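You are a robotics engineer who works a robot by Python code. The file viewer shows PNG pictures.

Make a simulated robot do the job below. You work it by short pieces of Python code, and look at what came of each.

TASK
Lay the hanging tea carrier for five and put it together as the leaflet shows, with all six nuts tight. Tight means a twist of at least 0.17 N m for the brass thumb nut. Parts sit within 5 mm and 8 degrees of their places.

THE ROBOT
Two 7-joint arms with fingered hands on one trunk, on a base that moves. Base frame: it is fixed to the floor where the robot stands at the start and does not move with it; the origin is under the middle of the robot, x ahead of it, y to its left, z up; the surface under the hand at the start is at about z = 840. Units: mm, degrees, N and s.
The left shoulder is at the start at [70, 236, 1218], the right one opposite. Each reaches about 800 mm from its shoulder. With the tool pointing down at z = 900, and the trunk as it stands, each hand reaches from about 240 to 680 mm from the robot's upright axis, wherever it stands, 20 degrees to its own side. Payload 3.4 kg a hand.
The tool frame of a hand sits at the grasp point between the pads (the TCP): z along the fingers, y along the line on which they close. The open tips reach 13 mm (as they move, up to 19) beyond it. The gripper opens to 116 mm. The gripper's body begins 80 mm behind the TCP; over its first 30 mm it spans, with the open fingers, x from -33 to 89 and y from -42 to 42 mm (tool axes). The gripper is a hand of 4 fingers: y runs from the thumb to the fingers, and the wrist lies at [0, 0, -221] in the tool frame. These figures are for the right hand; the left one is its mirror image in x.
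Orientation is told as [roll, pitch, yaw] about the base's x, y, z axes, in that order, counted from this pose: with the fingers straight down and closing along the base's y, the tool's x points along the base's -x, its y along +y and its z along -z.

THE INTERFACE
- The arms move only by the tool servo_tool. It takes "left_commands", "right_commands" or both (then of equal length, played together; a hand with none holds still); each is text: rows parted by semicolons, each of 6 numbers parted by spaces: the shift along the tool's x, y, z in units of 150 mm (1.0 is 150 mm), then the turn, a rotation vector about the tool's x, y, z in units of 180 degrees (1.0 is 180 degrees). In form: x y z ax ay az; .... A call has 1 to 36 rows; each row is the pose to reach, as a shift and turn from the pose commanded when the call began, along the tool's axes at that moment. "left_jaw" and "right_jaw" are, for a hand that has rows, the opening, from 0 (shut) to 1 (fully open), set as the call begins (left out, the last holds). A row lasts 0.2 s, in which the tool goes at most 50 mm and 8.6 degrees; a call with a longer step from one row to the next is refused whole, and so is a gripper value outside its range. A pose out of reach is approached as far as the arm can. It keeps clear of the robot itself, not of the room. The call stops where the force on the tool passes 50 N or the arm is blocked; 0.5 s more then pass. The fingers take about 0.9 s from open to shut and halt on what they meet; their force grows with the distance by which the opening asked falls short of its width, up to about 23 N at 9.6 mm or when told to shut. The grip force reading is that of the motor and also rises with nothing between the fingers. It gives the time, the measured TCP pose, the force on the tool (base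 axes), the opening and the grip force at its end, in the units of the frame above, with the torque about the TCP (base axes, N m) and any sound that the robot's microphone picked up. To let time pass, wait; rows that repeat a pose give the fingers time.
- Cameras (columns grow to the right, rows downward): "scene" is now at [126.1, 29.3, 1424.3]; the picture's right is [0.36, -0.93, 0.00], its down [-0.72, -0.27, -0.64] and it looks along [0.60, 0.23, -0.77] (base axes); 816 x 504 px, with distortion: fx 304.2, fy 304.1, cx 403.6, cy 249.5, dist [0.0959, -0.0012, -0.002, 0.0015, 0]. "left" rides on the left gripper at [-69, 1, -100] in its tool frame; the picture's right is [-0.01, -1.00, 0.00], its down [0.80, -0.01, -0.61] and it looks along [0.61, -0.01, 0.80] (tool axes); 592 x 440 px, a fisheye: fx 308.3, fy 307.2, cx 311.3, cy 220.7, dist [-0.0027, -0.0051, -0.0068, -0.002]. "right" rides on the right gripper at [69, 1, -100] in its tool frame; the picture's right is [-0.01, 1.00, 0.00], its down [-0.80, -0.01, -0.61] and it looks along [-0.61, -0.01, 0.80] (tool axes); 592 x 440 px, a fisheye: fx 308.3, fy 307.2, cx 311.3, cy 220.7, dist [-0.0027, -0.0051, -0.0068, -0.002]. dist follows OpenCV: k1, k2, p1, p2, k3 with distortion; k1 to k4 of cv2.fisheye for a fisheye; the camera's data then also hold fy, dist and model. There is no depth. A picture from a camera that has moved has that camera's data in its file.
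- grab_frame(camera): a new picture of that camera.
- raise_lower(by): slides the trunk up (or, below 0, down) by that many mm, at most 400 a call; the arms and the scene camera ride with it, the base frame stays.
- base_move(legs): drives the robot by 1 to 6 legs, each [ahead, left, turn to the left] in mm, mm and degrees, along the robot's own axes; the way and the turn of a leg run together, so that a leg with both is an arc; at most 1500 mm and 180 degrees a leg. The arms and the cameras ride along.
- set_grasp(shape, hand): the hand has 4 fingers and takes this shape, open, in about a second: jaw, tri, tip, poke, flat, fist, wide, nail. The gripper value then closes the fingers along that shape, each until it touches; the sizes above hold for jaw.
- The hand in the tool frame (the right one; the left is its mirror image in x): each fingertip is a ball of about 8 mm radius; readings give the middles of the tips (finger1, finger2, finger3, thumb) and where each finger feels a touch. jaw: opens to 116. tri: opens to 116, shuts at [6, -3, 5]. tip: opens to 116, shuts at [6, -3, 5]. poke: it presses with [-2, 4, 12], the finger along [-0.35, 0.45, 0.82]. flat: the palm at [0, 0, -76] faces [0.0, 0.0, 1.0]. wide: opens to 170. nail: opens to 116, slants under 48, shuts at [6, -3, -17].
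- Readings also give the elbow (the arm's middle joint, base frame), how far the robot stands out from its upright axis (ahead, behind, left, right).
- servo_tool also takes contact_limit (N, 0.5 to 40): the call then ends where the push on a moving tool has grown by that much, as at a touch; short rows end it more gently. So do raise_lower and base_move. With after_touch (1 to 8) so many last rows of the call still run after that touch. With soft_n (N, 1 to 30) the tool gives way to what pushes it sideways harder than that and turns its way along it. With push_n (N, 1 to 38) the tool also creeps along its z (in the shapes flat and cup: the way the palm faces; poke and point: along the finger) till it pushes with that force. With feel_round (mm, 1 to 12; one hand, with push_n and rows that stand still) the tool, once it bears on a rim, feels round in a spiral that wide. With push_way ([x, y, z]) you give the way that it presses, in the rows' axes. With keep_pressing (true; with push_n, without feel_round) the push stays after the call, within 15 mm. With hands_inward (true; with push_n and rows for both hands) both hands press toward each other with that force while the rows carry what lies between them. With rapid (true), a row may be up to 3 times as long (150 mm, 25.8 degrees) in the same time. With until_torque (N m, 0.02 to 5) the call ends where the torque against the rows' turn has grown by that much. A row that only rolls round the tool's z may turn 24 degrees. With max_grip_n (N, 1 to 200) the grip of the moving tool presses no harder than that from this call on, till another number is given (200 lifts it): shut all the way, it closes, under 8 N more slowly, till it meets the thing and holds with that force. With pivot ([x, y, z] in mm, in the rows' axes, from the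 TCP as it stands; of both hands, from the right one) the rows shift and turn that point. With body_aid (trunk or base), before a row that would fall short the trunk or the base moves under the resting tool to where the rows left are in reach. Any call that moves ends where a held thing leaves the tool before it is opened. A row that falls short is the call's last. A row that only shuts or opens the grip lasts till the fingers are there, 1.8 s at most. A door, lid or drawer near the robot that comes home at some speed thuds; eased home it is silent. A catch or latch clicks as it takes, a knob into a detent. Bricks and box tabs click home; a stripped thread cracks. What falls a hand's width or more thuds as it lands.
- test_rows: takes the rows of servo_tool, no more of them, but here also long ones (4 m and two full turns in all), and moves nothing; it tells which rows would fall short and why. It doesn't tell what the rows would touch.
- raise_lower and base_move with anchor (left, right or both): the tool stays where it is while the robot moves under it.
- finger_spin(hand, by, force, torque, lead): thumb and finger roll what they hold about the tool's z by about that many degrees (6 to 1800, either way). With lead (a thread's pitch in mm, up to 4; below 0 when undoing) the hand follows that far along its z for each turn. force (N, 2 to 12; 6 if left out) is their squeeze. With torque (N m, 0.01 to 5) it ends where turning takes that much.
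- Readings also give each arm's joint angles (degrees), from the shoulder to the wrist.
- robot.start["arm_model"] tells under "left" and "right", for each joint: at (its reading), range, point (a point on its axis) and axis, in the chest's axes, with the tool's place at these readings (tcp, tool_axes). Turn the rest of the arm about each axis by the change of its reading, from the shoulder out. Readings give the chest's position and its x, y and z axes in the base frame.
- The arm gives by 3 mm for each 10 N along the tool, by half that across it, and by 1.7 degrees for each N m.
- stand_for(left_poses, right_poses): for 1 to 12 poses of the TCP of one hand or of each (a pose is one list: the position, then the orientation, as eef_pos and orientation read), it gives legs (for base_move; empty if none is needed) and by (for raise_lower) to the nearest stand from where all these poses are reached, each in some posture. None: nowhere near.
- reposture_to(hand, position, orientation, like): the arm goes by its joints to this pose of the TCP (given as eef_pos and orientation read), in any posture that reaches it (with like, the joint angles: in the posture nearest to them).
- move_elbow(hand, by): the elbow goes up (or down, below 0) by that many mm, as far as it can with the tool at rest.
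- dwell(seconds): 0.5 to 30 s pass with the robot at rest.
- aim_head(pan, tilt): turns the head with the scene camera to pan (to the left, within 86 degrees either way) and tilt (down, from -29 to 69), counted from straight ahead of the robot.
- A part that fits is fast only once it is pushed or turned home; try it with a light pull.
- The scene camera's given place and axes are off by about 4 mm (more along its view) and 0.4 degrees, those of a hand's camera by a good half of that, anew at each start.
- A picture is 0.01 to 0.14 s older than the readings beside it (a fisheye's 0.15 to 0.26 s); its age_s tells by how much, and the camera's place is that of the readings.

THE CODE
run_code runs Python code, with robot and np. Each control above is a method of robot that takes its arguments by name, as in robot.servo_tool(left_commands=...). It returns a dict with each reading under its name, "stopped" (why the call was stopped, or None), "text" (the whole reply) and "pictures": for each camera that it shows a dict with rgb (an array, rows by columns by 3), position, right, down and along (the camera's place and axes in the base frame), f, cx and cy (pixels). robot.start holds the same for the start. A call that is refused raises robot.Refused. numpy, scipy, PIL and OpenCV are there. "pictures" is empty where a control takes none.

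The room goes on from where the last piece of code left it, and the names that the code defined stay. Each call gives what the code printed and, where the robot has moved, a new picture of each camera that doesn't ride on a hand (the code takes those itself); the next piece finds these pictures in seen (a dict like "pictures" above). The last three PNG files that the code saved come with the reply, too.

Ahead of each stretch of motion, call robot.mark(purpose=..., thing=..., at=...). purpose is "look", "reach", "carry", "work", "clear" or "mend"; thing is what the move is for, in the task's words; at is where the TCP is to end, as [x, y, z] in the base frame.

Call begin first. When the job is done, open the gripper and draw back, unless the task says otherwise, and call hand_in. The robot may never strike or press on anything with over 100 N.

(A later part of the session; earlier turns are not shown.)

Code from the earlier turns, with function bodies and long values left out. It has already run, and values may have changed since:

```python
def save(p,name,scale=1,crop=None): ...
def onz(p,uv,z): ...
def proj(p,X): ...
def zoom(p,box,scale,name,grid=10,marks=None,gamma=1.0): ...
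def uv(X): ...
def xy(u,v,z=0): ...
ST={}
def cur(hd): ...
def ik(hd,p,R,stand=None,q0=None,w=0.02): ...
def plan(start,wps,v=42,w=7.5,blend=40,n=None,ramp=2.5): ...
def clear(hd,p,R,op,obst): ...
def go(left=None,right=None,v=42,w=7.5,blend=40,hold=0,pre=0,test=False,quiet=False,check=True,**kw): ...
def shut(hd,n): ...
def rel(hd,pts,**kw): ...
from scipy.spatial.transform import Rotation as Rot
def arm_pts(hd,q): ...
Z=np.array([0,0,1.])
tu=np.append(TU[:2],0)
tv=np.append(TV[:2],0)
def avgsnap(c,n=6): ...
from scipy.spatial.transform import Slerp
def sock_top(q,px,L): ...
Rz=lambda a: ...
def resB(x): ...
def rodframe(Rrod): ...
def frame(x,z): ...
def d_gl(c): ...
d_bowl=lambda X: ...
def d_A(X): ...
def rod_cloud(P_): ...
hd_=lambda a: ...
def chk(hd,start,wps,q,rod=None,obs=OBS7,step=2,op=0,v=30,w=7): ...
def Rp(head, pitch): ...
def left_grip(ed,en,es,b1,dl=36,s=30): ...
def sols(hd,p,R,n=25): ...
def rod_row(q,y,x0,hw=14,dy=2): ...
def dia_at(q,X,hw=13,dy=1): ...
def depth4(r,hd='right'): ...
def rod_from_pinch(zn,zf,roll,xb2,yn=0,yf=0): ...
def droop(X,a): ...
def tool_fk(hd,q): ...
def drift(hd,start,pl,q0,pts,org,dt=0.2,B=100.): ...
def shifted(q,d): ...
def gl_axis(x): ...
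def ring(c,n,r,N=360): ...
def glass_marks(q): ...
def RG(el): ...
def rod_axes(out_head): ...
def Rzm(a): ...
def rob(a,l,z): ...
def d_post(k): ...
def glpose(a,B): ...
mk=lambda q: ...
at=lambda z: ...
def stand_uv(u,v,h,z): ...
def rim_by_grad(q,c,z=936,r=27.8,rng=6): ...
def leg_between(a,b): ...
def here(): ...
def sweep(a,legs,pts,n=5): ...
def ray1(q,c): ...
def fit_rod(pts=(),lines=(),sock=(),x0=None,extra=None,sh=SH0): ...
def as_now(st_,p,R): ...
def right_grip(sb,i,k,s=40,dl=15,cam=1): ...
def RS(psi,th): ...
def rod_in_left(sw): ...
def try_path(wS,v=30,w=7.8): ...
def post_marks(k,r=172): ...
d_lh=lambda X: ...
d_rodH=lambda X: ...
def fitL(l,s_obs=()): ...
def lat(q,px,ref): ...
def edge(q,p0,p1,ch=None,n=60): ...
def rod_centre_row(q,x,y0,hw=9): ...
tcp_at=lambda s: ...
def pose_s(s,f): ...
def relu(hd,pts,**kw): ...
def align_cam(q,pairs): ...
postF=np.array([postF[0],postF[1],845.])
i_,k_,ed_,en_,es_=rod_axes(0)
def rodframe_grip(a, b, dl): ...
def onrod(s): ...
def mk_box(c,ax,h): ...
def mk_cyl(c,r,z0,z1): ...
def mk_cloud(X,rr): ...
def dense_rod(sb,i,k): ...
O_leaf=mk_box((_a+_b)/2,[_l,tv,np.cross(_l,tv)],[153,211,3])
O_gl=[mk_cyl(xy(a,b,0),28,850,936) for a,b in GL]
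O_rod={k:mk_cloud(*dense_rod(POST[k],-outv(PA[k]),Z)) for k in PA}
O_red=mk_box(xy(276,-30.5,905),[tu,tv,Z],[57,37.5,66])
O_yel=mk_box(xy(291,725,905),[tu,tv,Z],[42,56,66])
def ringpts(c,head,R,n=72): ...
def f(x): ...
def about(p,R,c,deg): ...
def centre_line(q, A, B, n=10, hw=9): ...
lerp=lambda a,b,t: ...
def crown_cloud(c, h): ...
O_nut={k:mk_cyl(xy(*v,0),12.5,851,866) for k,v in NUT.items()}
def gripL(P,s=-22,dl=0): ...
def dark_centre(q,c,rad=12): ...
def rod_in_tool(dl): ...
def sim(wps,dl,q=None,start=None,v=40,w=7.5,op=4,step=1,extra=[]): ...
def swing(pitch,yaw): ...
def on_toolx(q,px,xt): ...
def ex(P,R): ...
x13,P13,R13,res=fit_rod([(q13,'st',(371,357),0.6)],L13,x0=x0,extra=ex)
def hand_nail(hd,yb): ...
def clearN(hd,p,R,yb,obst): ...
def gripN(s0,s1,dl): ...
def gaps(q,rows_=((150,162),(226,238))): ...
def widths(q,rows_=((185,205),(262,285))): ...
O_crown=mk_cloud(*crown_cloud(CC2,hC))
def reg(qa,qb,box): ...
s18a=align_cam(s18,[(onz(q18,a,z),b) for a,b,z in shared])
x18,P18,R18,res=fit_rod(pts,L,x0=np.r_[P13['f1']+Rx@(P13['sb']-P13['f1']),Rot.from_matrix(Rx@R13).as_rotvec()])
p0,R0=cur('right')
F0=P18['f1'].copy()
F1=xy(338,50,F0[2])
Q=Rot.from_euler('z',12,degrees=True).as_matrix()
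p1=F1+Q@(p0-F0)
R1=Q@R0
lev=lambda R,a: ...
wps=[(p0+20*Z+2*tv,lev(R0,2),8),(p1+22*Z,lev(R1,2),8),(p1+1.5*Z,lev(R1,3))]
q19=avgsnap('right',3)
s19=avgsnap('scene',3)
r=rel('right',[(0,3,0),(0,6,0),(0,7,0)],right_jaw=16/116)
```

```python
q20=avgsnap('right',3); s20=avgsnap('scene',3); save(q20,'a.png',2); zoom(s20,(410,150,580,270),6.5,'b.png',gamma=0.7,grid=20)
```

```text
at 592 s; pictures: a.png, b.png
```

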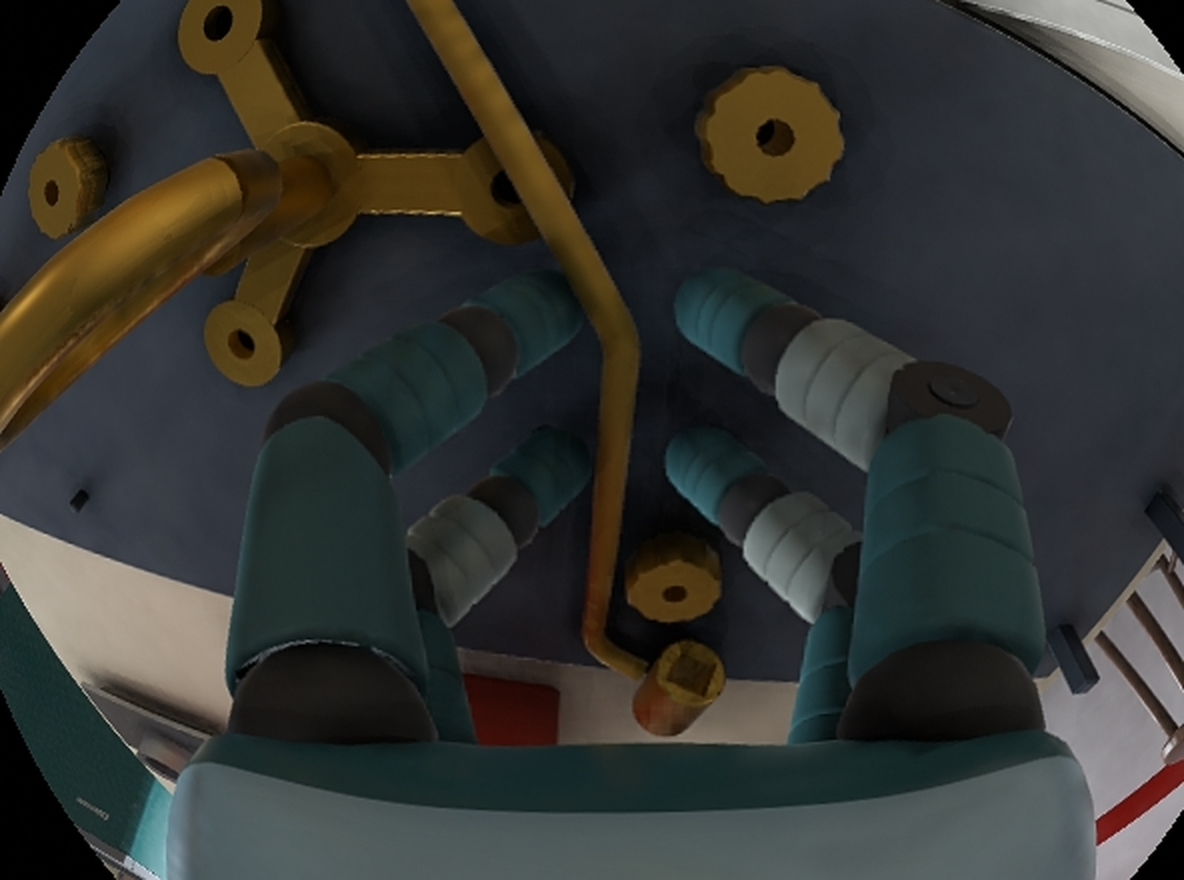

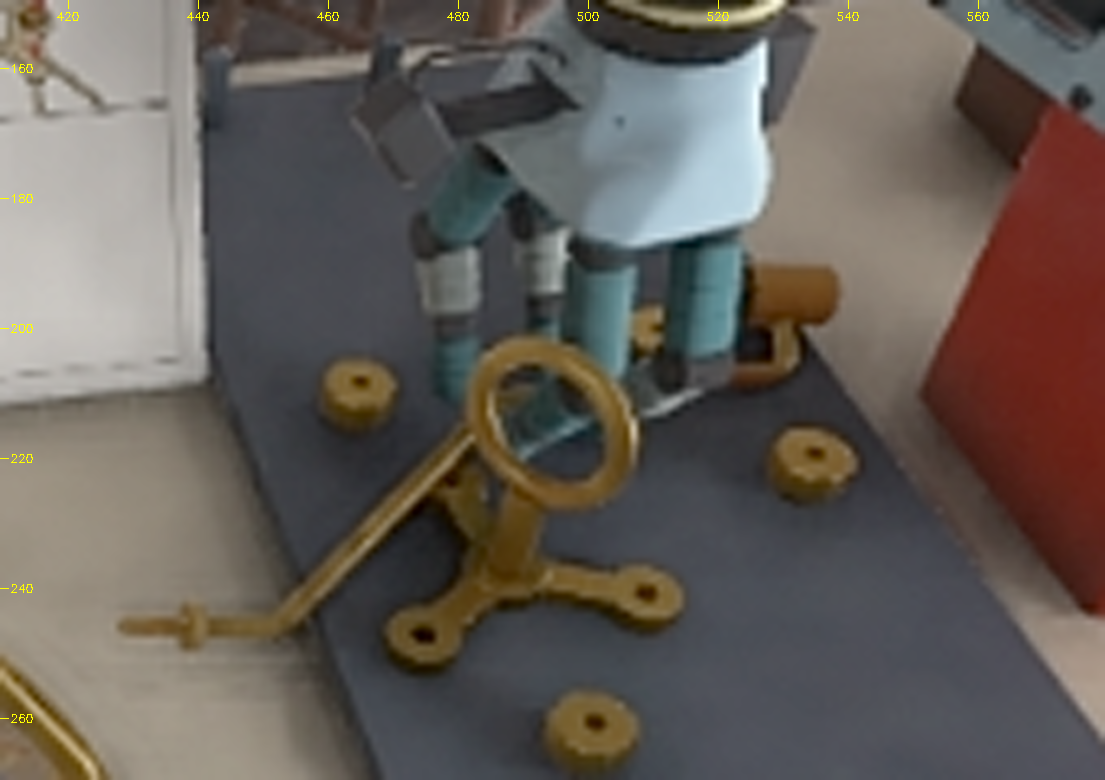

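```python
zoom(q20,(280,255,375,375),8,'a.png',gamma=0.6)
shared=[((109.5,11.5),(474.5,247.0),857),((387,68.5),(464.5,208.2),866),((120.5,171.5),(508.8,240.5),857)]
s20a=align_cam(s20,[(onz(q20,a,z),b) for a,b,z in shared]); print(s20a['position']-s20['position'])
pts=[(q20,'b1',(310,170),0.8),(q20,'f1',(297,324),1.0),(q20,'st',(345.3,335.7),0.4),(s20a,'tip',(427.5,245.3),1),(s20a,'col',(438.8,245.3),1),(s20a,'b2',(452,245.5),1.5)]
L=[(q20,('b1','b2'),(215,2),0.3),(q20,('b1','b2'),(262,82),0.3),(q20,('f1','b1'),(303,265),0.3),(s20a,('b1','b2'),(470,229),0.8),(s20a,('f0','f1'),(530.3,202),0.7),(s20a,('sb','st'),(532,194),0.7)]
Q=Rot.from_euler('z',6,degrees=True).as_matrix()
x20,P20,R20,res=fit_rod(pts,L,x0=np.r_[xy(360,26,861),Rot.from_matrix(Q@R13).as_rotvec()],extra=lambda P,R:[(P['f1'][2]-854)*1]); print(np.round(res,1))
for k in P20: print(k,np.round(uv(P20[k]),1))
print(np.round(np.array([tu,tv,Z])@R20,3)); nE=onz(q20,(337,296.5),866); print('nE',np.round(uv(nE),1))
zoom(s20a,(505,175,550,220),18,'b.png',gamma=0.7,marks=proj(s20a,[P20['sb'],P20['st'],P20['f1']]))
```

```text
[-3.5 -0.5  1.1]
[ 1.4 -0.3  0.3 -0.  -0.1  0.1 -0.2 -0.  -0.1 -0.7 -1.3 -0.5 -0.7  0.5 -0.8 -0.5 -0.2 -0.4  0.4  0.1  0.1 -3.4  0.3  0.4 -0.3]
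sb [365.9  27.6 861.4]
st [366.5  59.1 866.8]
f0 [366.3  45.4 864.5]
f1 [338.8  47.7 853.7]
b1 [326.6 159.6 867.2]
b2 [248.9 255.2 851.4]
col [249.4 284.  856.4]
tip [249.8 305.4 860.1]
[[-0.9 -0.4  0. ]
 [ 0.1 -0.2  1. ]
 [-0.4  0.9  0.2]]
nE [352.8  92.7 866. ]
at 592 s; pictures: a.png, b.png
```

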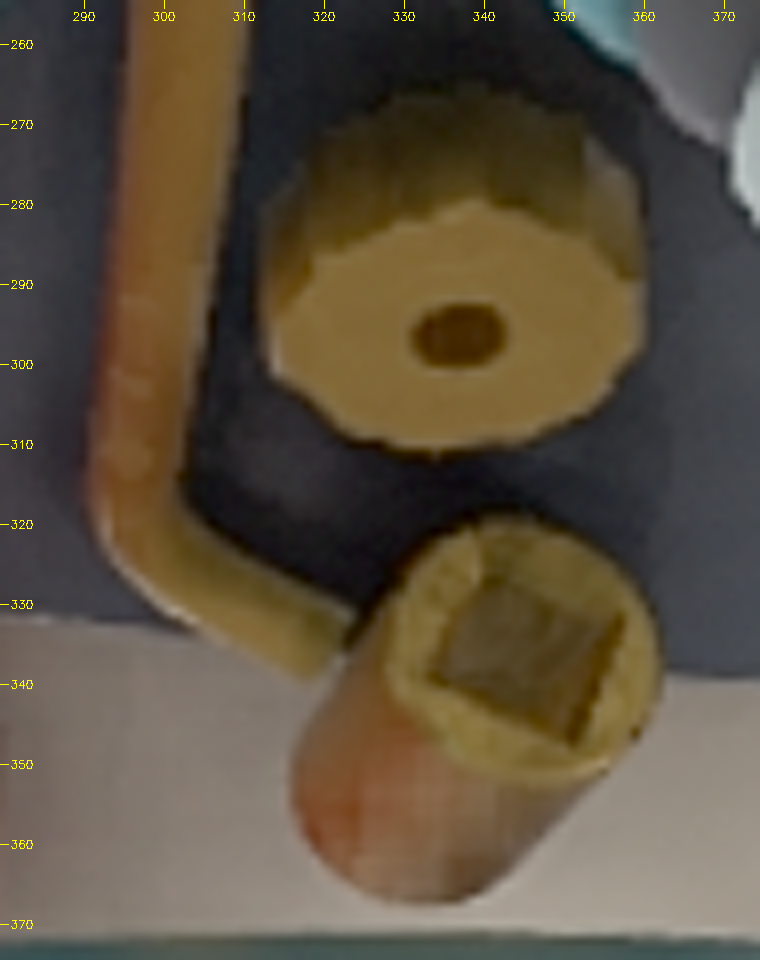

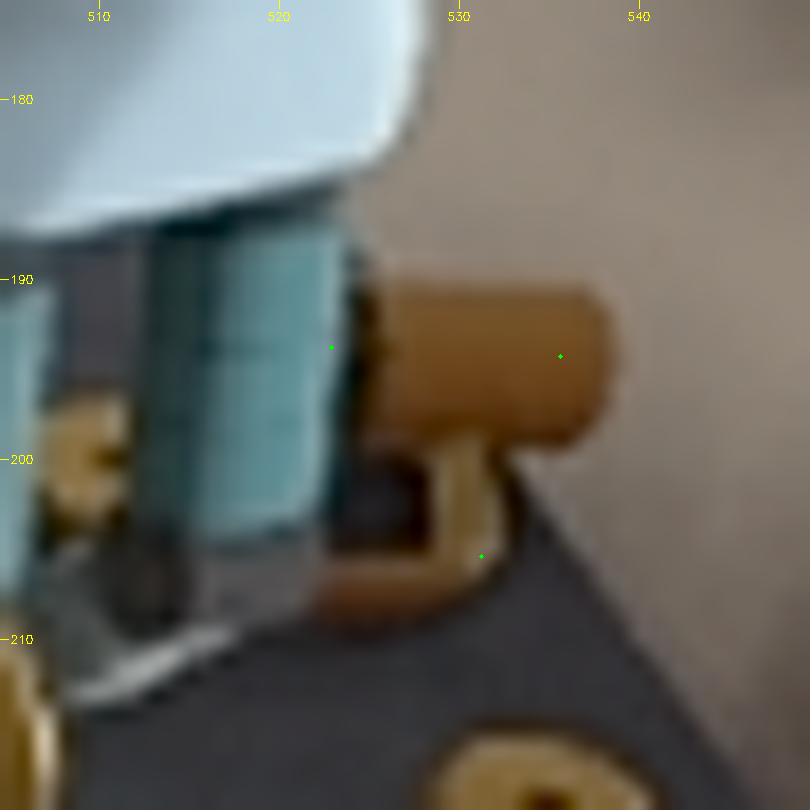

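```python
for px in[(574.5,158),(610.5,193),(640,204)]:
    print([np.round(uv(onz(s18a,px,z))).tolist() for z in(965,971)])
O_red=mk_box(xy(277,-33,905),[tu,tv,Z],[57,38,66]); O_nut['E']=mk_cyl(nE,12.5,851,866)
O_rodA=mk_cloud(*dense_rod(P20['sb'],R20[:,0],R20[:,2]))
def sockgrip(P,tilt,slope=None):
    c=(P['sb']+P['st'])/2; k=P['st']-P['sb']; k/=np.linalg.norm(k)
    if slope is not None: k=np.r_[k[:2]/np.linalg.norm(k[:2])*np.cos(np.radians(slope)),np.sin(np.radians(slope))]
    x=np.cross(Z,k); x/=np.linalg.norm(x); z=np.cross(x,k); z*=-np.sign(z[2])      # x: towards the inner side
    t=np.radians(tilt); R=frame(np.cos(t)*x+np.sin(t)*z,np.cos(t)*z-np.sin(t)*x)
    return c-R@np.array([19,0,5.0]),R
for slope in(9.7,5):
  for tilt in(4,8,12,16):
    p,R=sockgrip(P20,tilt,slope); q,e=ik('right',p,R,None,[69,54,-59,73,77,-99,-70])
    print(slope,tilt,np.round(uv(p)),np.round(clear('right',p,R,40,[O_red,O_nut['E'],O_crown])),np.round(clear('right',p+40*Z,R,40,[O_red])),np.round(q),round(e,1))
print(ST['text'][-420:-250])
```

```text
[[341.0, -2.0, 965.0], [332.0, 5.0, 971.0]]
[[226.0, -3.0, 965.0], [220.0, 5.0, 971.0]]
[[191.0, -29.0, 965.0], [185.0, -21.0, 971.0]]
9.7 4 [385.  42. 870.] [  5.   6. 108.] [13.] [ 78.  46. -58.  33.  76. -92. -94.] 0.0
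9.7 8 [384.  42. 872.] [  1.   6. 107.] [8.] [ 73.  52. -56.  45.  77. -89. -89.] 0.0
9.7 12 [384.  42. 873.] [ -6.   6. 106.] [3.] [ 69.  57. -54.  54.  79. -85. -85.] 0.0
9.7 16 [383.  41. 874.] [-14.   6. 105.] [-2.] [ 66.  61. -53.  62.  80. -81. -82.] 0.0
5 4 [385.  42. 870.] [ 10.   5. 105.] [14.] [ 78.  47. -60.  38.  73. -92. -90.] 0.0
5 8 [384.  42. 872.] [  2.   4. 103.] [9.] [ 74.  53. -58.  49.  74. -89. -86.] 0.0
5 12 [384.  42. 873.] [ -5.   4. 102.] [3.] [ 70.  57. -56.  57.  75. -86. -82.] 0.0
5 16 [383.  42. 874.] [-12.   4. 100.] [-2.] [ 67.  61. -55.  64.  76. -81. -79.] 0.0
.7, -58.7, 72.6, 76.8, -98.8, 13.6]
right_elbow: [366.4, 86.8, 1046.9]
right joints allow a turn about the tool's z of: [160.0, -180.0]
trunk travel left (down, up): [-60
at 592 s; pictures: none, as the robot has not moved
```

```python
pS,RS=sockgrip(P20,5,7); p0,R0=cur('right'); sl=Slerp([0,1],Rot.from_matrix([R0,RS]))
wps=[(p0+30*Z+2*tu,R0,12),(xy(350,100,915),sl(0.55).as_matrix(),30),(pS+30*Z,RS)]
q=ST['right_joint angles']
for a,b in plan((p0,R0),wps,v=25,w=8):
    q,e=ik('right',a,b,None,q); A=arm_pts('right',q); print(np.round(uv(a)),np.round(clear('right',a,b,40,[O_crown,O_rodA,O_nut['E'],O_nut['F'],O_red])),int(O_red(np.linspace(A[3],A[5],20)).min()),np.round(q),round(e,1))
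robot.mark(purpose='reach',thing='third rod (by its socket)',at=[float(v) for v in pS])
r=go(right=wps,v=25,w=8,right_jaw=41/116); print(r['right_fingertips'])
```

```text
[329. 146. 871.] [ 8. 11. 21. 13. 87.] 130 [  70.   53.  -59.   71.   76. -100.   13.] 0.0
[330. 146. 885.] [19. 16. 24. 18. 88.] 137 [  72.   52.  -59.   71.   77. -101.   13.] 0.0
[333. 141. 898.] [26. 24. 30. 30. 84.] 142 [  73.   52.  -58.   70.   77. -102.    8.] 0.0
[336. 134. 902.] [38. 26. 30. 36. 78.] 142 [  74.   53.  -59.   69.   77. -102.   -0.] 0.0
[339. 126. 905.] [53. 28. 28. 42. 65.] 143 [  74.   54.  -59.   68.   77. -101.   -9.] 0.0
[343. 117. 908.] [62. 31. 28. 49. 53.] 142 [  75.   54.  -59.   67.   77. -101.  -18.] 0.0
[347. 109. 910.] [67. 32. 30. 56. 42.] 142 [  75.   54.  -59.   66.   77. -100.  -27.] 0.0
[351. 100. 911.] [71. 25. 32. 63. 30.] 141 [  76.   55.  -59.   64.   77. -100.  -36.] 0.0
[357.  89. 911.] [78. 19. 34. 72. 20.] 139 [ 77.  54. -59.  61.  77. -99. -46.] 0.0
[364.  77. 909.] [86. 18. 33. 83. 19.] 137 [ 77.  54. -60.  57.  77. -98. -57.] 0.0
[371.  65. 906.] [96. 19. 30. 94.  2.] 134 [ 78.  53. -60.  52.  76. -96. -68.] 0.0
[379.  52. 903.] [107.  14.  26. 106.   4.] 132 [ 80.  51. -60.  45.  76. -95. -80.] 0.0
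[383.  45. 901.] [114.  14.  26. 114.  10.] 132 [ 81.  49. -61.  41.  76. -95. -87.] 0.0
[385.  42. 901.] [117.  15.  26. 117.  11.] 132 [ 81.  49. -61.  39.  76. -94. -90.] 0.0
right pos [704.1, 146.3, 900.4] rpy [7.4, -5.0, 6.3] F [-0.8, -0.6, 0.3] T [-0.01, -0.02, 0.01] w 39.9 gf 0.1 q [80, 49, -60, 40, 75, -94, -90]
  t 595.7 chest z 1097.8 []
[[18.5, 28.1, 5.4], [-19.4, 28.9, 5.1], [-19.1, -29.2, 5.0], [19.2, -28.6, 5.2]]
at 596 s; pictures: scene
```

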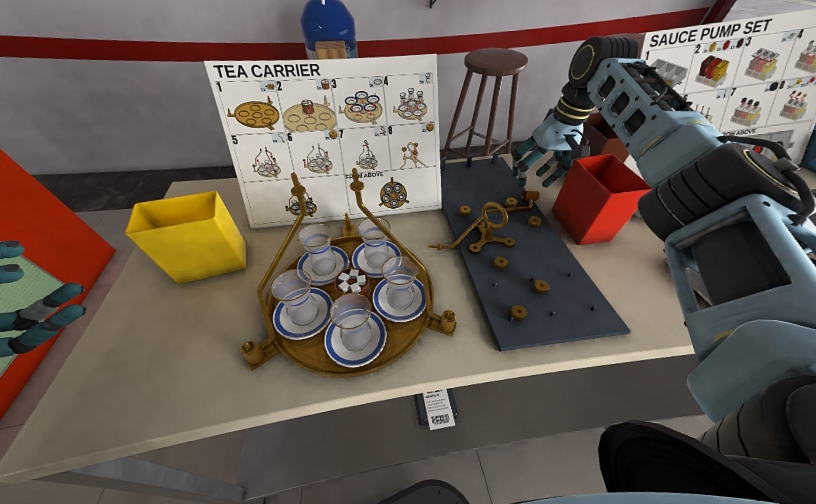

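```python
q21=avgsnap('right',4); s21=avgsnap('scene',3); zoom(q21,(150,20,480,330),3.3,'a.png',gamma=0.6,grid=20,marks=proj(q21,rod_cloud(P20)[0])); zoom(s21,(430,100,640,270),5,'b.png',gamma=0.7,grid=20)
```

```text
at 596 s; pictures: a.png, b.png
```

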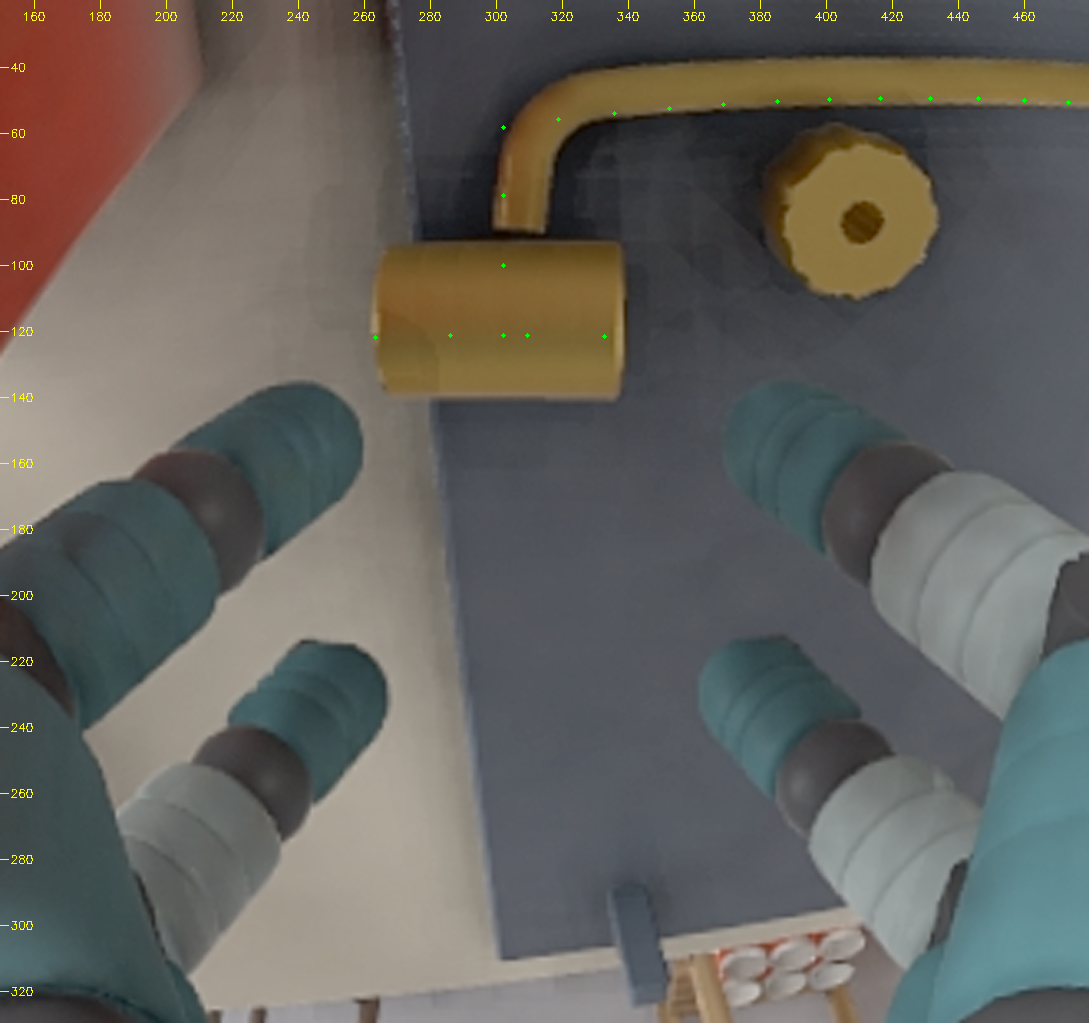

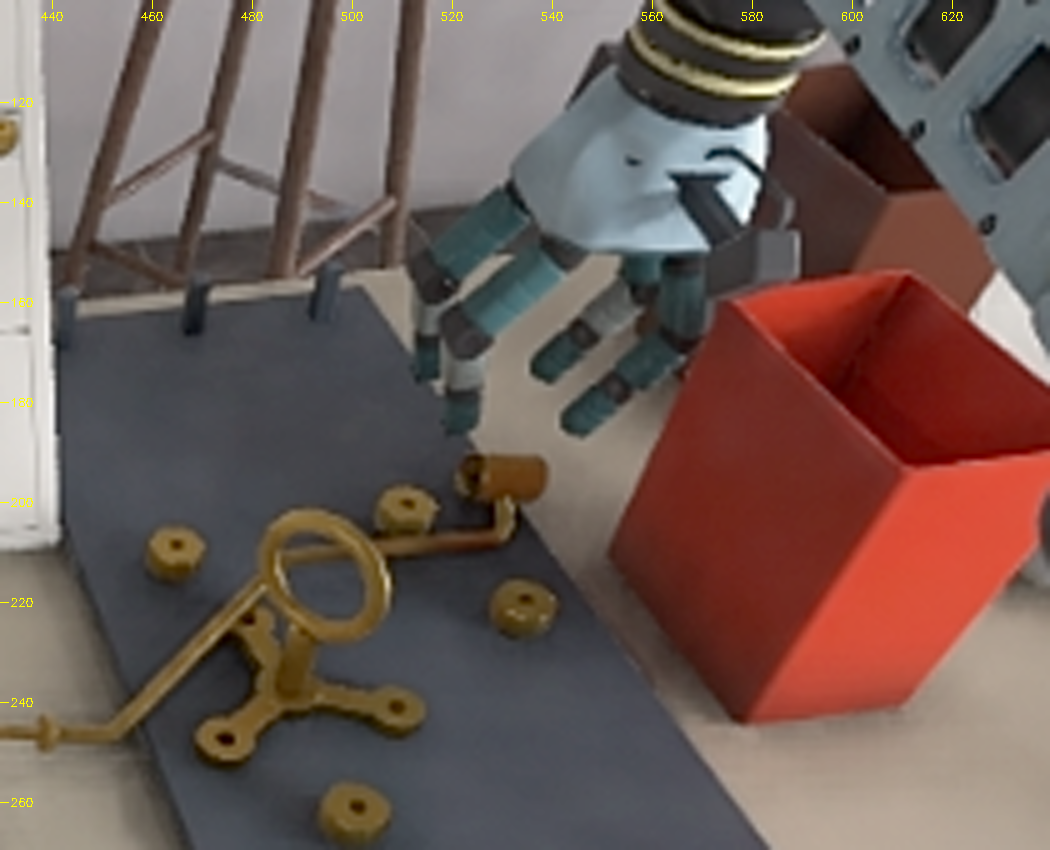

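```python
c=onz(q21,(301,116.5),863.2); p,R=cur('right'); c=c-1.0*R[:,1]; print(np.round(uv(c),1))
RS2=sockgrip(P20,4.3,7)[1]; pS2=c-RS2@np.array([19,0,5.0]); print(np.round(clear('right',pS2,RS2,40,[O_red,O_nut['E']]),1))
r=go(right=[(pS2,RS2)],v=9)
r=shut('right',14); print(r.get('right_touch'))
```

```text
[364.4  44.1 863.1]
[7.  3.6]
right pos [703.3, 142.3, 868.6] rpy [6.6, -4.4, 6.9] F [-0.5, -0.6, 0.0] T [-0.02, -0.02, 0.0] w 39.9 gf 0.1 q [77, 49, -60, 40, 76, -92, -91]
  t 597.3 chest z 1097.8 []
right pos [703.5, 142.5, 868.6] rpy [6.6, -4.4, 6.9] F [-0.1, 0.1, 0.1] T [0.02, 0.01, -0.01] w 15.0 gf 0.0 q [77, 49, -60, 40, 76, -92, -91]
  t 598.8 chest z 1097.8 ['right_touch: [-, -, -, [17.3, -14.4, 0.6]]']
  tips [[19.0, 23.5, 4.6], [-19.6, 8.2, 4.7], [-19.0, -10.8, 4.5], [19.5, -19.1, 4.9]]
[None, None, None, [17.3, -14.4, 0.6]]
at 599 s; pictures: scene
```

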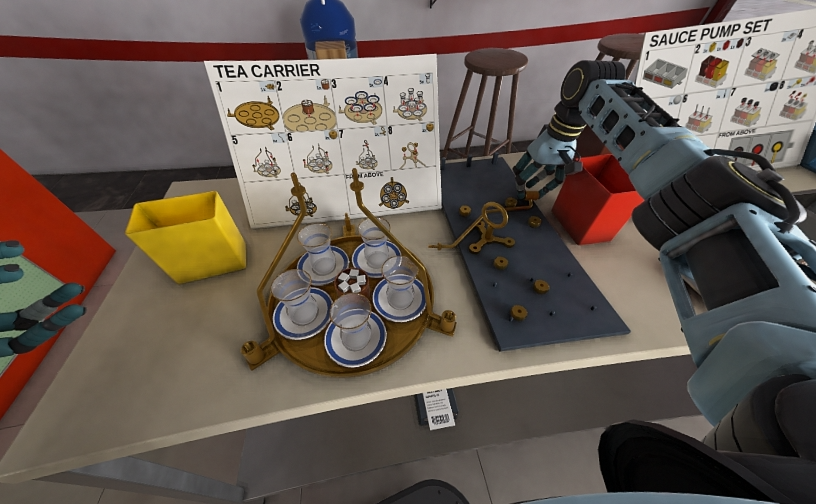

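```python
q22=avgsnap('right',4); s22=avgsnap('scene',3); zoom(q22,(180,40,460,290),4,'a.png',gamma=0.6,grid=20); zoom(s22,(420,100,640,270),5,'b.png',gamma=0.7,grid=20)
```

```text
at 599 s; pictures: a.png, b.png
```

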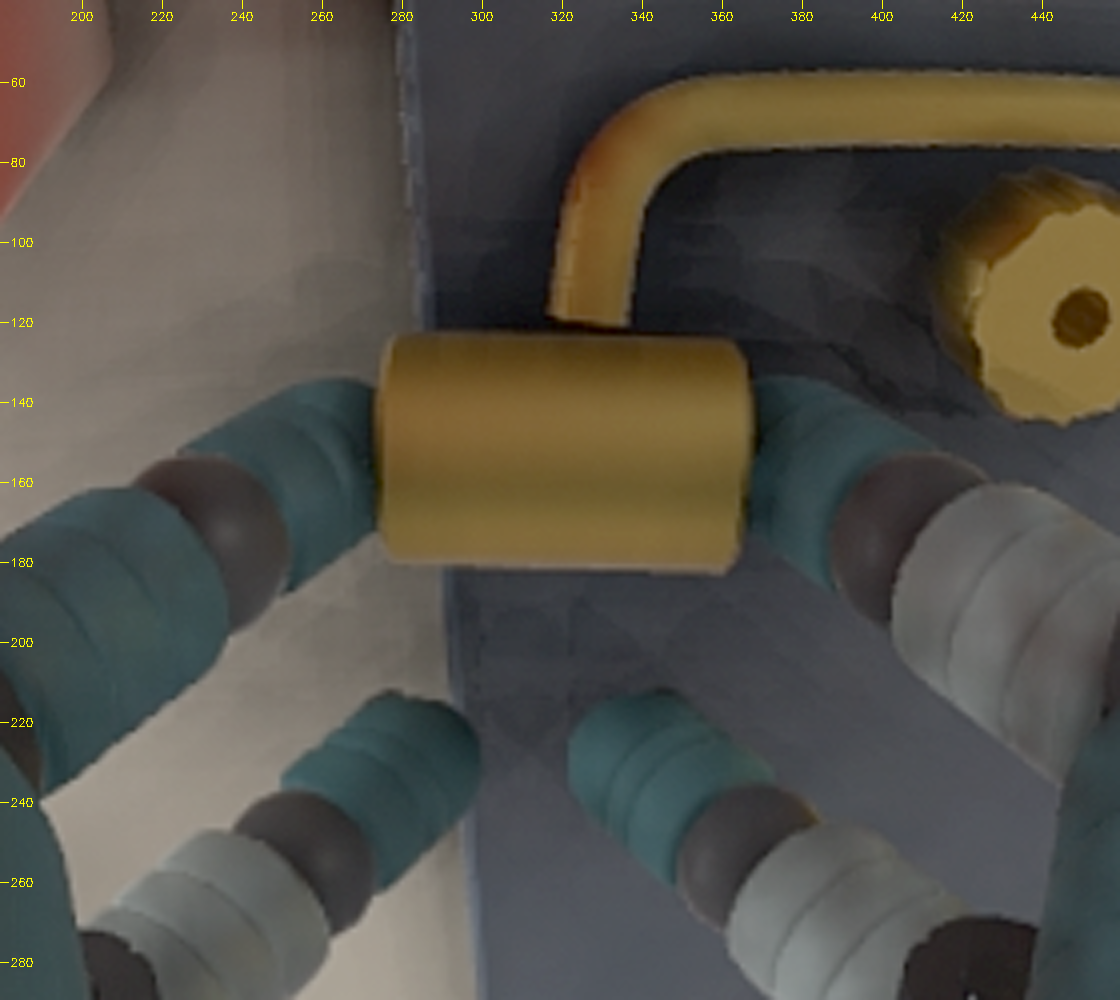

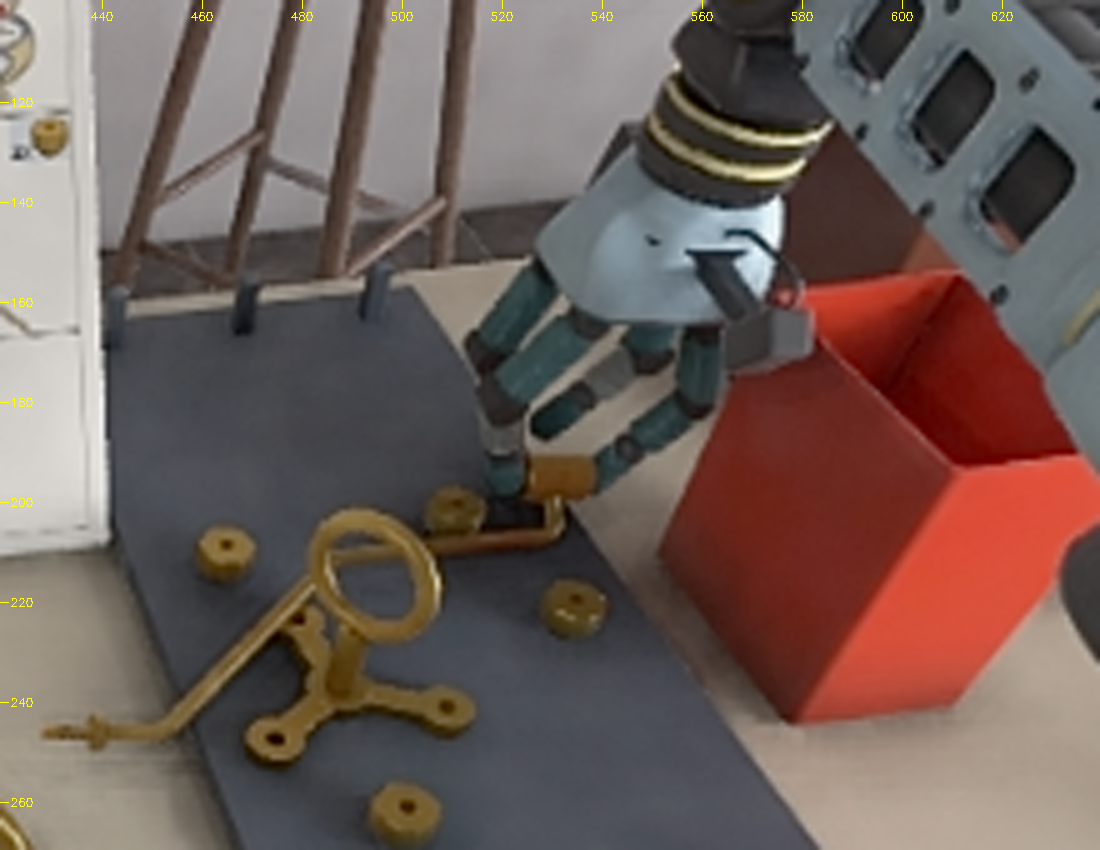

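```python
r=rel('right',[(0,0,0)]*3,right_jaw=0.0,max_grip_n=16); print(r['right_fingertips'],r.get('right_touch'))
```

```text
right pos [703.5, 142.5, 868.5] rpy [6.8, -4.5, 6.8] F [0.5, 0.5, 1.4] T [0.05, 0.0, -0.03] w 12.8 gf 11.5 q [77, 49, -60, 40, 76, -92, -91]
  t 600.0 chest z 1097.8 ['right_touch: [[19.4, 17.9, 3.6], -, -, [17.9, -12.5, 1.1]]']
[[18.5, 21.2, 3.7], [-19.0, 4.0, 4.5], [-18.9, -7.0, 3.9], [18.5, -16.0, 4.6]] [[19.4, 17.9, 3.6], None, None, [17.9, -12.5, 1.1]]
at 600 s; pictures: scene
```

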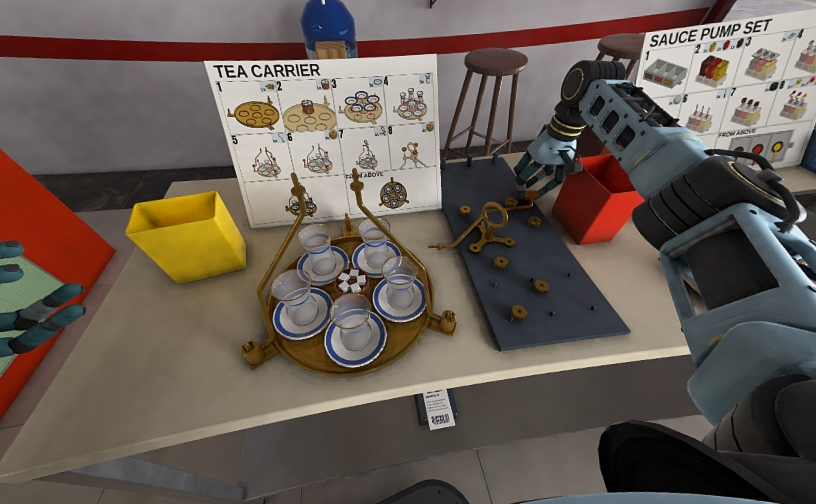

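```python
q22=avgsnap('right',4); zoom(q22,(180,40,460,290),4,'a.png',gamma=0.6,grid=20)
```

```text
at 600 s; pictures: a.png
```

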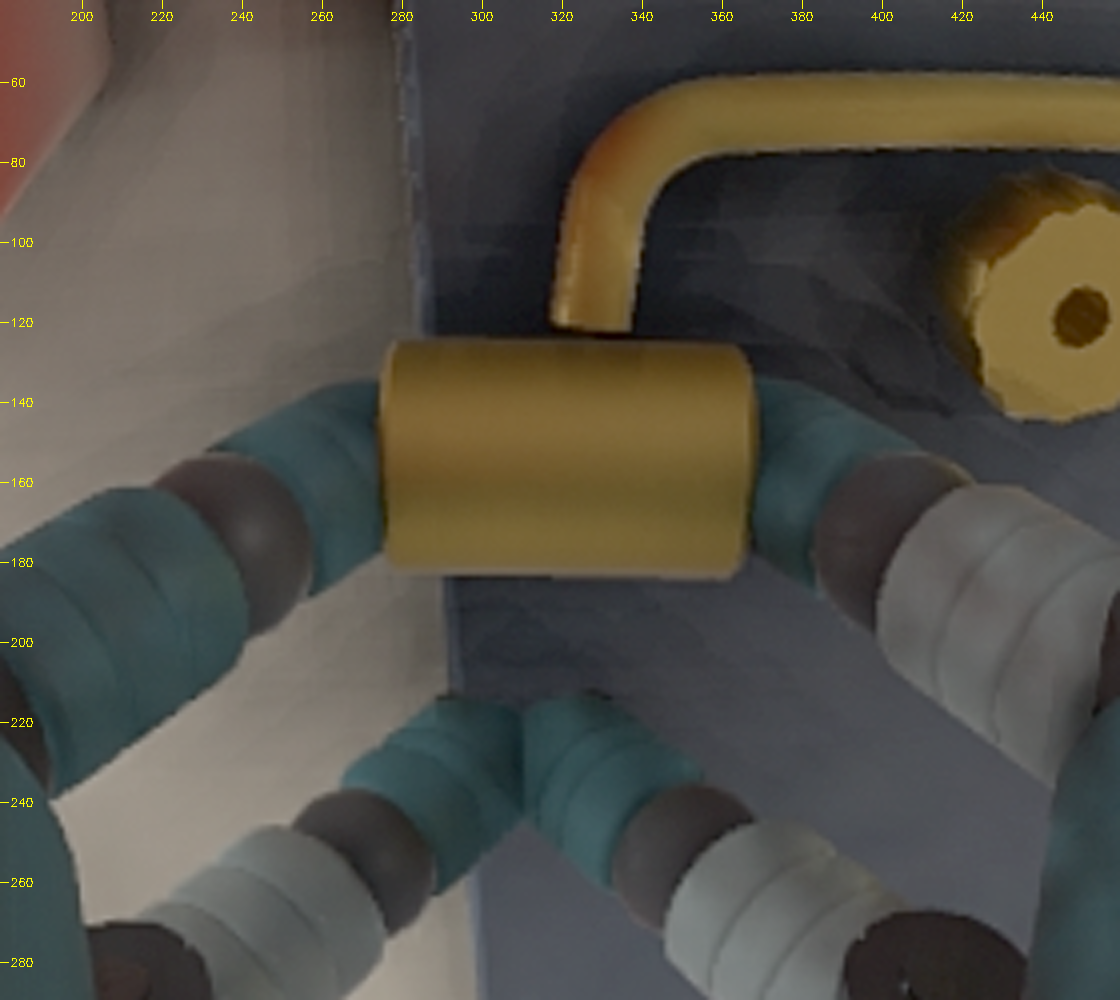

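```python
p0,R0=cur('right'); sh=onz(q22,(321,154),863.2)-(P20['sb']+P20['st'])/2; sh[2]=0
Xw,rr=dense_rod(P20['sb']+sh,R20[:,0],R20[:,2]); Xr=(Xw-p0)@R0
def simR(start,wps,Xr,rr,q=None,v=40,w=7.5,step=1,op=32):
    pl=plan(start,wps,v=v,w=w); q=ST['right_joint angles'] if q is None else q
    tab=lambda P:P[:,2]-np.where((np.atleast_2d(P)-xy(0,0,0))@tv<246,851,840)
    for p_,R_ in pl[step-1::step]:
        q,e=ik('right',p_,R_,None,q); X=p_+Xr@R_.T; A=arm_pts('right',q); FA=np.linspace(A[3],A[5],16)
        print(np.round(uv(p_)),'rod',[int((o(X)-rr).min()) for o in [O_crown,O_gl[2],O_rod['right'],O_leaf,tab]],'hand',[int(c) for c in clear('right',p_,R_,op,[O_crown,O_gl[2],O_leaf,O_red])],'fa',[int(o(FA).min()-45) for o in(O_leaf,O_red,O_crown)],np.round(q),round(e,1))
    return q
def Rsock(head,tilt=0):    # right hand holding the socket with the rod upright; tool z to this table heading, camera to its left
    return frame(hd_(head+90),hd_(head))
RU=Rsock(98); print(np.round(RU[:,1],2),np.round(R0[:,1],2)); sl=Slerp([0,1],Rot.from_matrix([R0,RU]))
chkp=xy(325,285,1030)
wpsU=[(p0+45*Z+8*tv+2*tu,sl(0.02).as_matrix(),25),(xy(368,110,975),sl(0.28).as_matrix(),50),(xy(345,205,1020),sl(0.68).as_matrix(),50),(chkp,RU)]
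q=simR((p0,R0),wpsU,Xr,rr,w=7)
def gripLeft(s,dl,sb=None,i=None,k=None):
    sb=postF if sb is None else sb; i=i_ if i is None else i; k=Z if k is None else k
    a=np.radians(46.45); ed=np.cos(a)*i+np.sin(a)*k; en=np.sin(a)*i-np.cos(a)*k; n=np.cross(k,i)
    R=frame(-ed,np.cos(np.radians(dl))*n+np.sin(np.radians(dl))*en); return sb+45*i+130.3*k+s*ed-4.4*R[:,2],R
pL,RL=gripLeft(43,12); print(np.round(uv(pL)),np.round(np.array([tu,tv,Z])@RL,2))
OL=[O_gl[3],O_rod['left'],O_leaf,O_yel]
preL=xy(238,600,1155); ql=ST['left_joint angles']
for a,b in plan(cur('left'),[(xy(175,720,1110),Slerp([0,1],Rot.from_matrix([cur('left')[1],RL]))(0.4).as_matrix(),50),(preL,RL)],v=40,w=7)[1::2]+[(pL+140*Z-30*tu,RL),(pL+54*Z,RL),(pL,RL)]:
    ql,e=ik('left',a,b,None,ql); A=arm_pts('left',ql); FA=np.linspace(A[3],A[5],16); print('L',np.round(uv(a)),np.round(clear('left',a,b,24,OL)),int(O_yel(FA).min()-45),np.round(ql),round(e,1))
```

```text
[ 0. -0.  1.] [-0.1  1.   0.1]
[384.  42. 876.] rod [10, 72, 145, 85, 6] hand [110, 310, 151, 9] fa [224, 71, 154] [ 78.  48. -60.  38.  75. -92. -91.] 0.0
[385.  46. 898.] rod [19, 68, 144, 92, 29] hand [115, 307, 149, 13] fa [229, 86, 164] [ 81.  47. -59.  37.  75. -95. -91.] 0.0
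[383.  60. 924.] rod [21, 56, 135, 105, 55] hand [115, 299, 143, 13] fa [238, 101, 175] [ 84.  47. -58.  36.  77. -98. -91.] 0.0
[378.  77. 942.] rod [43, 69, 115, 117, 73] hand [109, 290, 138, 15] fa [249, 108, 182] [  85.   46.  -55.   34.   81. -102.  -92.] 0.0
[372.  97. 960.] rod [57, 101, 100, 134, 91] hand [96, 277, 125, 26] fa [255, 113, 187] [  85.   46.  -53.   34.   85. -104.  -91.] 0.0
[366. 118. 976.] rod [64, 137, 89, 136, 107] hand [88, 260, 114, 43] fa [259, 113, 188] [  84.   46.  -49.   34.   90. -106.  -89.] 0.0
[362. 135. 986.] rod [65, 164, 88, 131, 117] hand [86, 247, 107, 58] fa [261, 110, 186] [  83.   45.  -47.   33.   94. -107.  -88.] 0.0
[358. 153. 995.] rod [63, 187, 95, 127, 126] hand [80, 234, 102, 75] fa [259, 103, 181] [  81.   45.  -43.   34.   99. -108.  -86.] 0.0
[ 353.  171. 1004.] rod [66, 202, 107, 123, 135] hand [71, 221, 100, 86] fa [255, 94, 174] [  78.   45.  -40.   36.  104. -108.  -84.] 0.0
[ 349.  190. 1011.] rod [73, 199, 123, 121, 143] hand [67, 210, 93, 91] fa [247, 82, 165] [  75.   45.  -37.   38.  109. -107.  -82.] 0.0
[ 344.  208. 1017.] rod [80, 189, 137, 121, 149] hand [67, 199, 87, 95] fa [237, 69, 153] [  71.   45.  -33.   41.  115. -106.  -81.] 0.0
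[ 339.  229. 1022.] rod [89, 173, 148, 124, 154] hand [62, 179, 86, 78] fa [222, 55, 138] [  66.   44.  -30.   45.  120. -103.  -79.] 0.0
[ 334.  249. 1026.] rod [99, 159, 157, 129, 169] hand [56, 158, 84, 60] fa [205, 42, 119] [  61.   43.  -27.   48.  125. -101.  -78.] 0.0
[ 329.  269. 1028.] rod [111, 145, 162, 135, 172] hand [59, 139, 79, 45] fa [185, 33, 98] [ 57.  41. -24.  50. 130. -98. -78.] 0.0
[ 326.  281. 1030.] rod [120, 136, 164, 138, 173] hand [63, 128, 79, 41] fa [171, 31, 84] [ 55.  40. -23.  52. 132. -97. -78.] 0.0
[ 325.  285. 1030.] rod [123, 134, 164, 140, 174] hand [64, 125, 79, 40] fa [167, 32, 80] [ 54.  39. -22.  52. 133. -96. -78.] 0.0
[ 266.  467. 1007.] [[ 0.7  0.7 -0.1]
 [ 0.  -0.2 -1. ]
 [-0.7  0.7 -0.1]]
L [ 131.  753. 1042.] [238. 165. 285. 104.] 236 [  9.  57.   7. 100. 141. -73. -65.] 0.0
L [ 165.  725. 1092.] [227. 170. 279. 106.] 212 [ 37.  53. -11.  91. 136. -81. -45.] 0.0
L [ 192.  688. 1122.] [211. 166. 270. 114.] 190 [ 56.  43. -22.  79. 132. -89. -31.] 0.0
L [ 216.  642. 1139.] [195. 136. 253. 123.] 162 [ 68.  33. -30.  66. 131. -95. -22.] 0.0
L [ 236.  605. 1153.] [192. 116. 229. 135.] 148 [  78.   22.  -34.   50.  130. -101.  -18.] 0.0
L [ 236.  467. 1147.] [161.  41. 219. 161.] 132 [ 75.  12. -39.  60. 126. -85. -13.] 0.0
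L [ 266.  467. 1061.] [ 75.  67. 147.  75.] 63 [ 71.   8. -41.  47. 124. -88. -27.] 0.0
L [ 266.  467. 1007.] [ 21.  86. 117.  21.] 17 [ 67.   7. -42.  44. 123. -88. -33.] 0.0
at 600 s; pictures: none, as the robot has not moved
```

```python
wpsU=[(p0+42*Z+10*tv+2*tu,sl(0.02).as_matrix(),25),(xy(362,118,962),sl(0.30).as_matrix(),50),(xy(338,215,1008),sl(0.70).as_matrix(),50),(xy(322,290,1025),RU)]
q=simR((p0,R0),wpsU,Xr,rr,w=7,step=2)
preL=xy(222,610,1150); wpsL=[(xy(170,720,1105),Slerp([0,1],Rot.from_matrix([cur('left')[1],RL]))(0.4).as_matrix(),50),(preL,RL)]
t=go(left=wpsL,right=wpsU,v=36,w=7,test=True)
if t['text'].startswith('every row'):
    robot.mark(purpose='carry',thing='third rod',at=[float(v) for v in postF+np.array([0,0,155.])])
    r=go(left=wpsL,right=wpsU,v=36,w=7,left_jaw=24/116); print(r['right_fingertips'],r.get('right_touch'))
```

```text
[385.  48. 898.] rod [20, 66, 143, 91, 28] hand [113, 305, 147, 13] fa [227, 85, 163] [ 81.  47. -59.  38.  75. -95. -91.] 0.0
[375.  81. 934.] rod [38, 62, 113, 114, 65] hand [103, 285, 134, 15] fa [245, 100, 178] [  82.   47.  -55.   37.   82. -101.  -90.] 0.0
[362. 122. 962.] rod [50, 124, 85, 130, 93] hand [77, 252, 108, 44] fa [253, 100, 182] [  80.   48.  -49.   40.   92. -104.  -87.] 0.0
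[352. 157. 981.] rod [48, 172, 84, 121, 112] hand [68, 224, 96, 71] fa [254, 89, 175] [  76.   48.  -43.   41.  102. -106.  -84.] 0.0
[343. 195. 998.] rod [60, 186, 110, 116, 129] hand [54, 198, 87, 86] fa [242, 70, 159] [  71.   47.  -37.   44.  113. -104.  -81.] 0.0
[ 334.  234. 1012.] rod [80, 163, 136, 122, 144] hand [50, 169, 83, 67] fa [217, 47, 133] [  63.   46.  -31.   48.  123. -101.  -79.] 0.0
[ 325.  274. 1021.] rod [109, 137, 154, 134, 165] hand [55, 131, 77, 42] fa [180, 30, 94] [ 56.  42. -26.  53. 132. -96. -78.] 0.0
[ 322.  290. 1025.] rod [123, 126, 157, 139, 169] hand [59, 117, 79, 40] fa [162, 31, 76] [ 53.  40. -24.  54. 135. -95. -79.] 0.0
16 rows: every row is in reach
left fingertips at the last pose, as now bent (base frame): [[474.0, 672.0, 1186.0], [500.0, 676.0, 1159.0], [449.0, 683.0, 1112.0], [424.0, 679.0, 1141.0]]
right fingertips at the last pose, as now bent (base frame): [[587.0, 379.0, 1048.0], [623.0, 390.0, 1031.0], [623.0, 390.0, 1020.0], [587.0, 379.0, 1011.0]]
left pos [462.4, 684.0, 1151.0] rpy [77.7, -46.5, -171.7] F [-0.7, 0.8, -0.6] T [0.04, -0.01, -0.02] w 22.6 gf 0.1 q [76, 27, -39, 56, 136, -99, -16]
right pos [607.3, 380.1, 1025.5] rpy [90.1, 0.4, 16.4] F [0.4, 0.2, -0.4] T [-0.01, -0.06, 0.01] w 12.3 gf 16.2 q [53, 42, -26, 56, 137, -94, -79]
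  t 604.4 chest z 1097.5 ['right_touch: [[18.9, 16.2, 0.7], -, -, [18.7, -14.1, 2.8]]']
[[19.1, 17.8, 4.8], [-19.6, 2.5, 3.9], [-18.9, -7.0, 3.9], [17.6, -15.3, 2.9]] [[18.9, 16.2, 0.7], None, None, [18.7, -14.1, 2.8]]
at 604 s; pictures: scene
```

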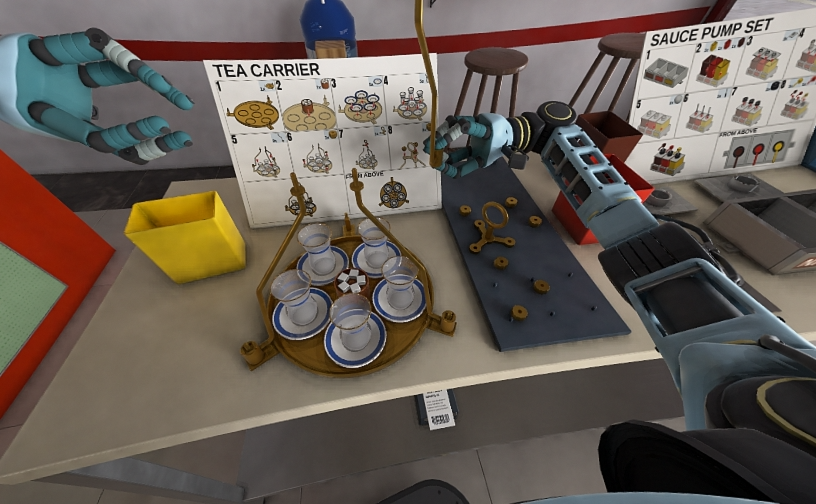

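```python
q23=avgsnap('right',4); l23=avgsnap('left',4); s23=avgsnap('scene',4); save(q23,'a.png',1.6); save(l23,'b.png',1.6); save(s23,'c.png',1.6)
```

```text
at 604 s; pictures: a.png, b.png, c.png
```

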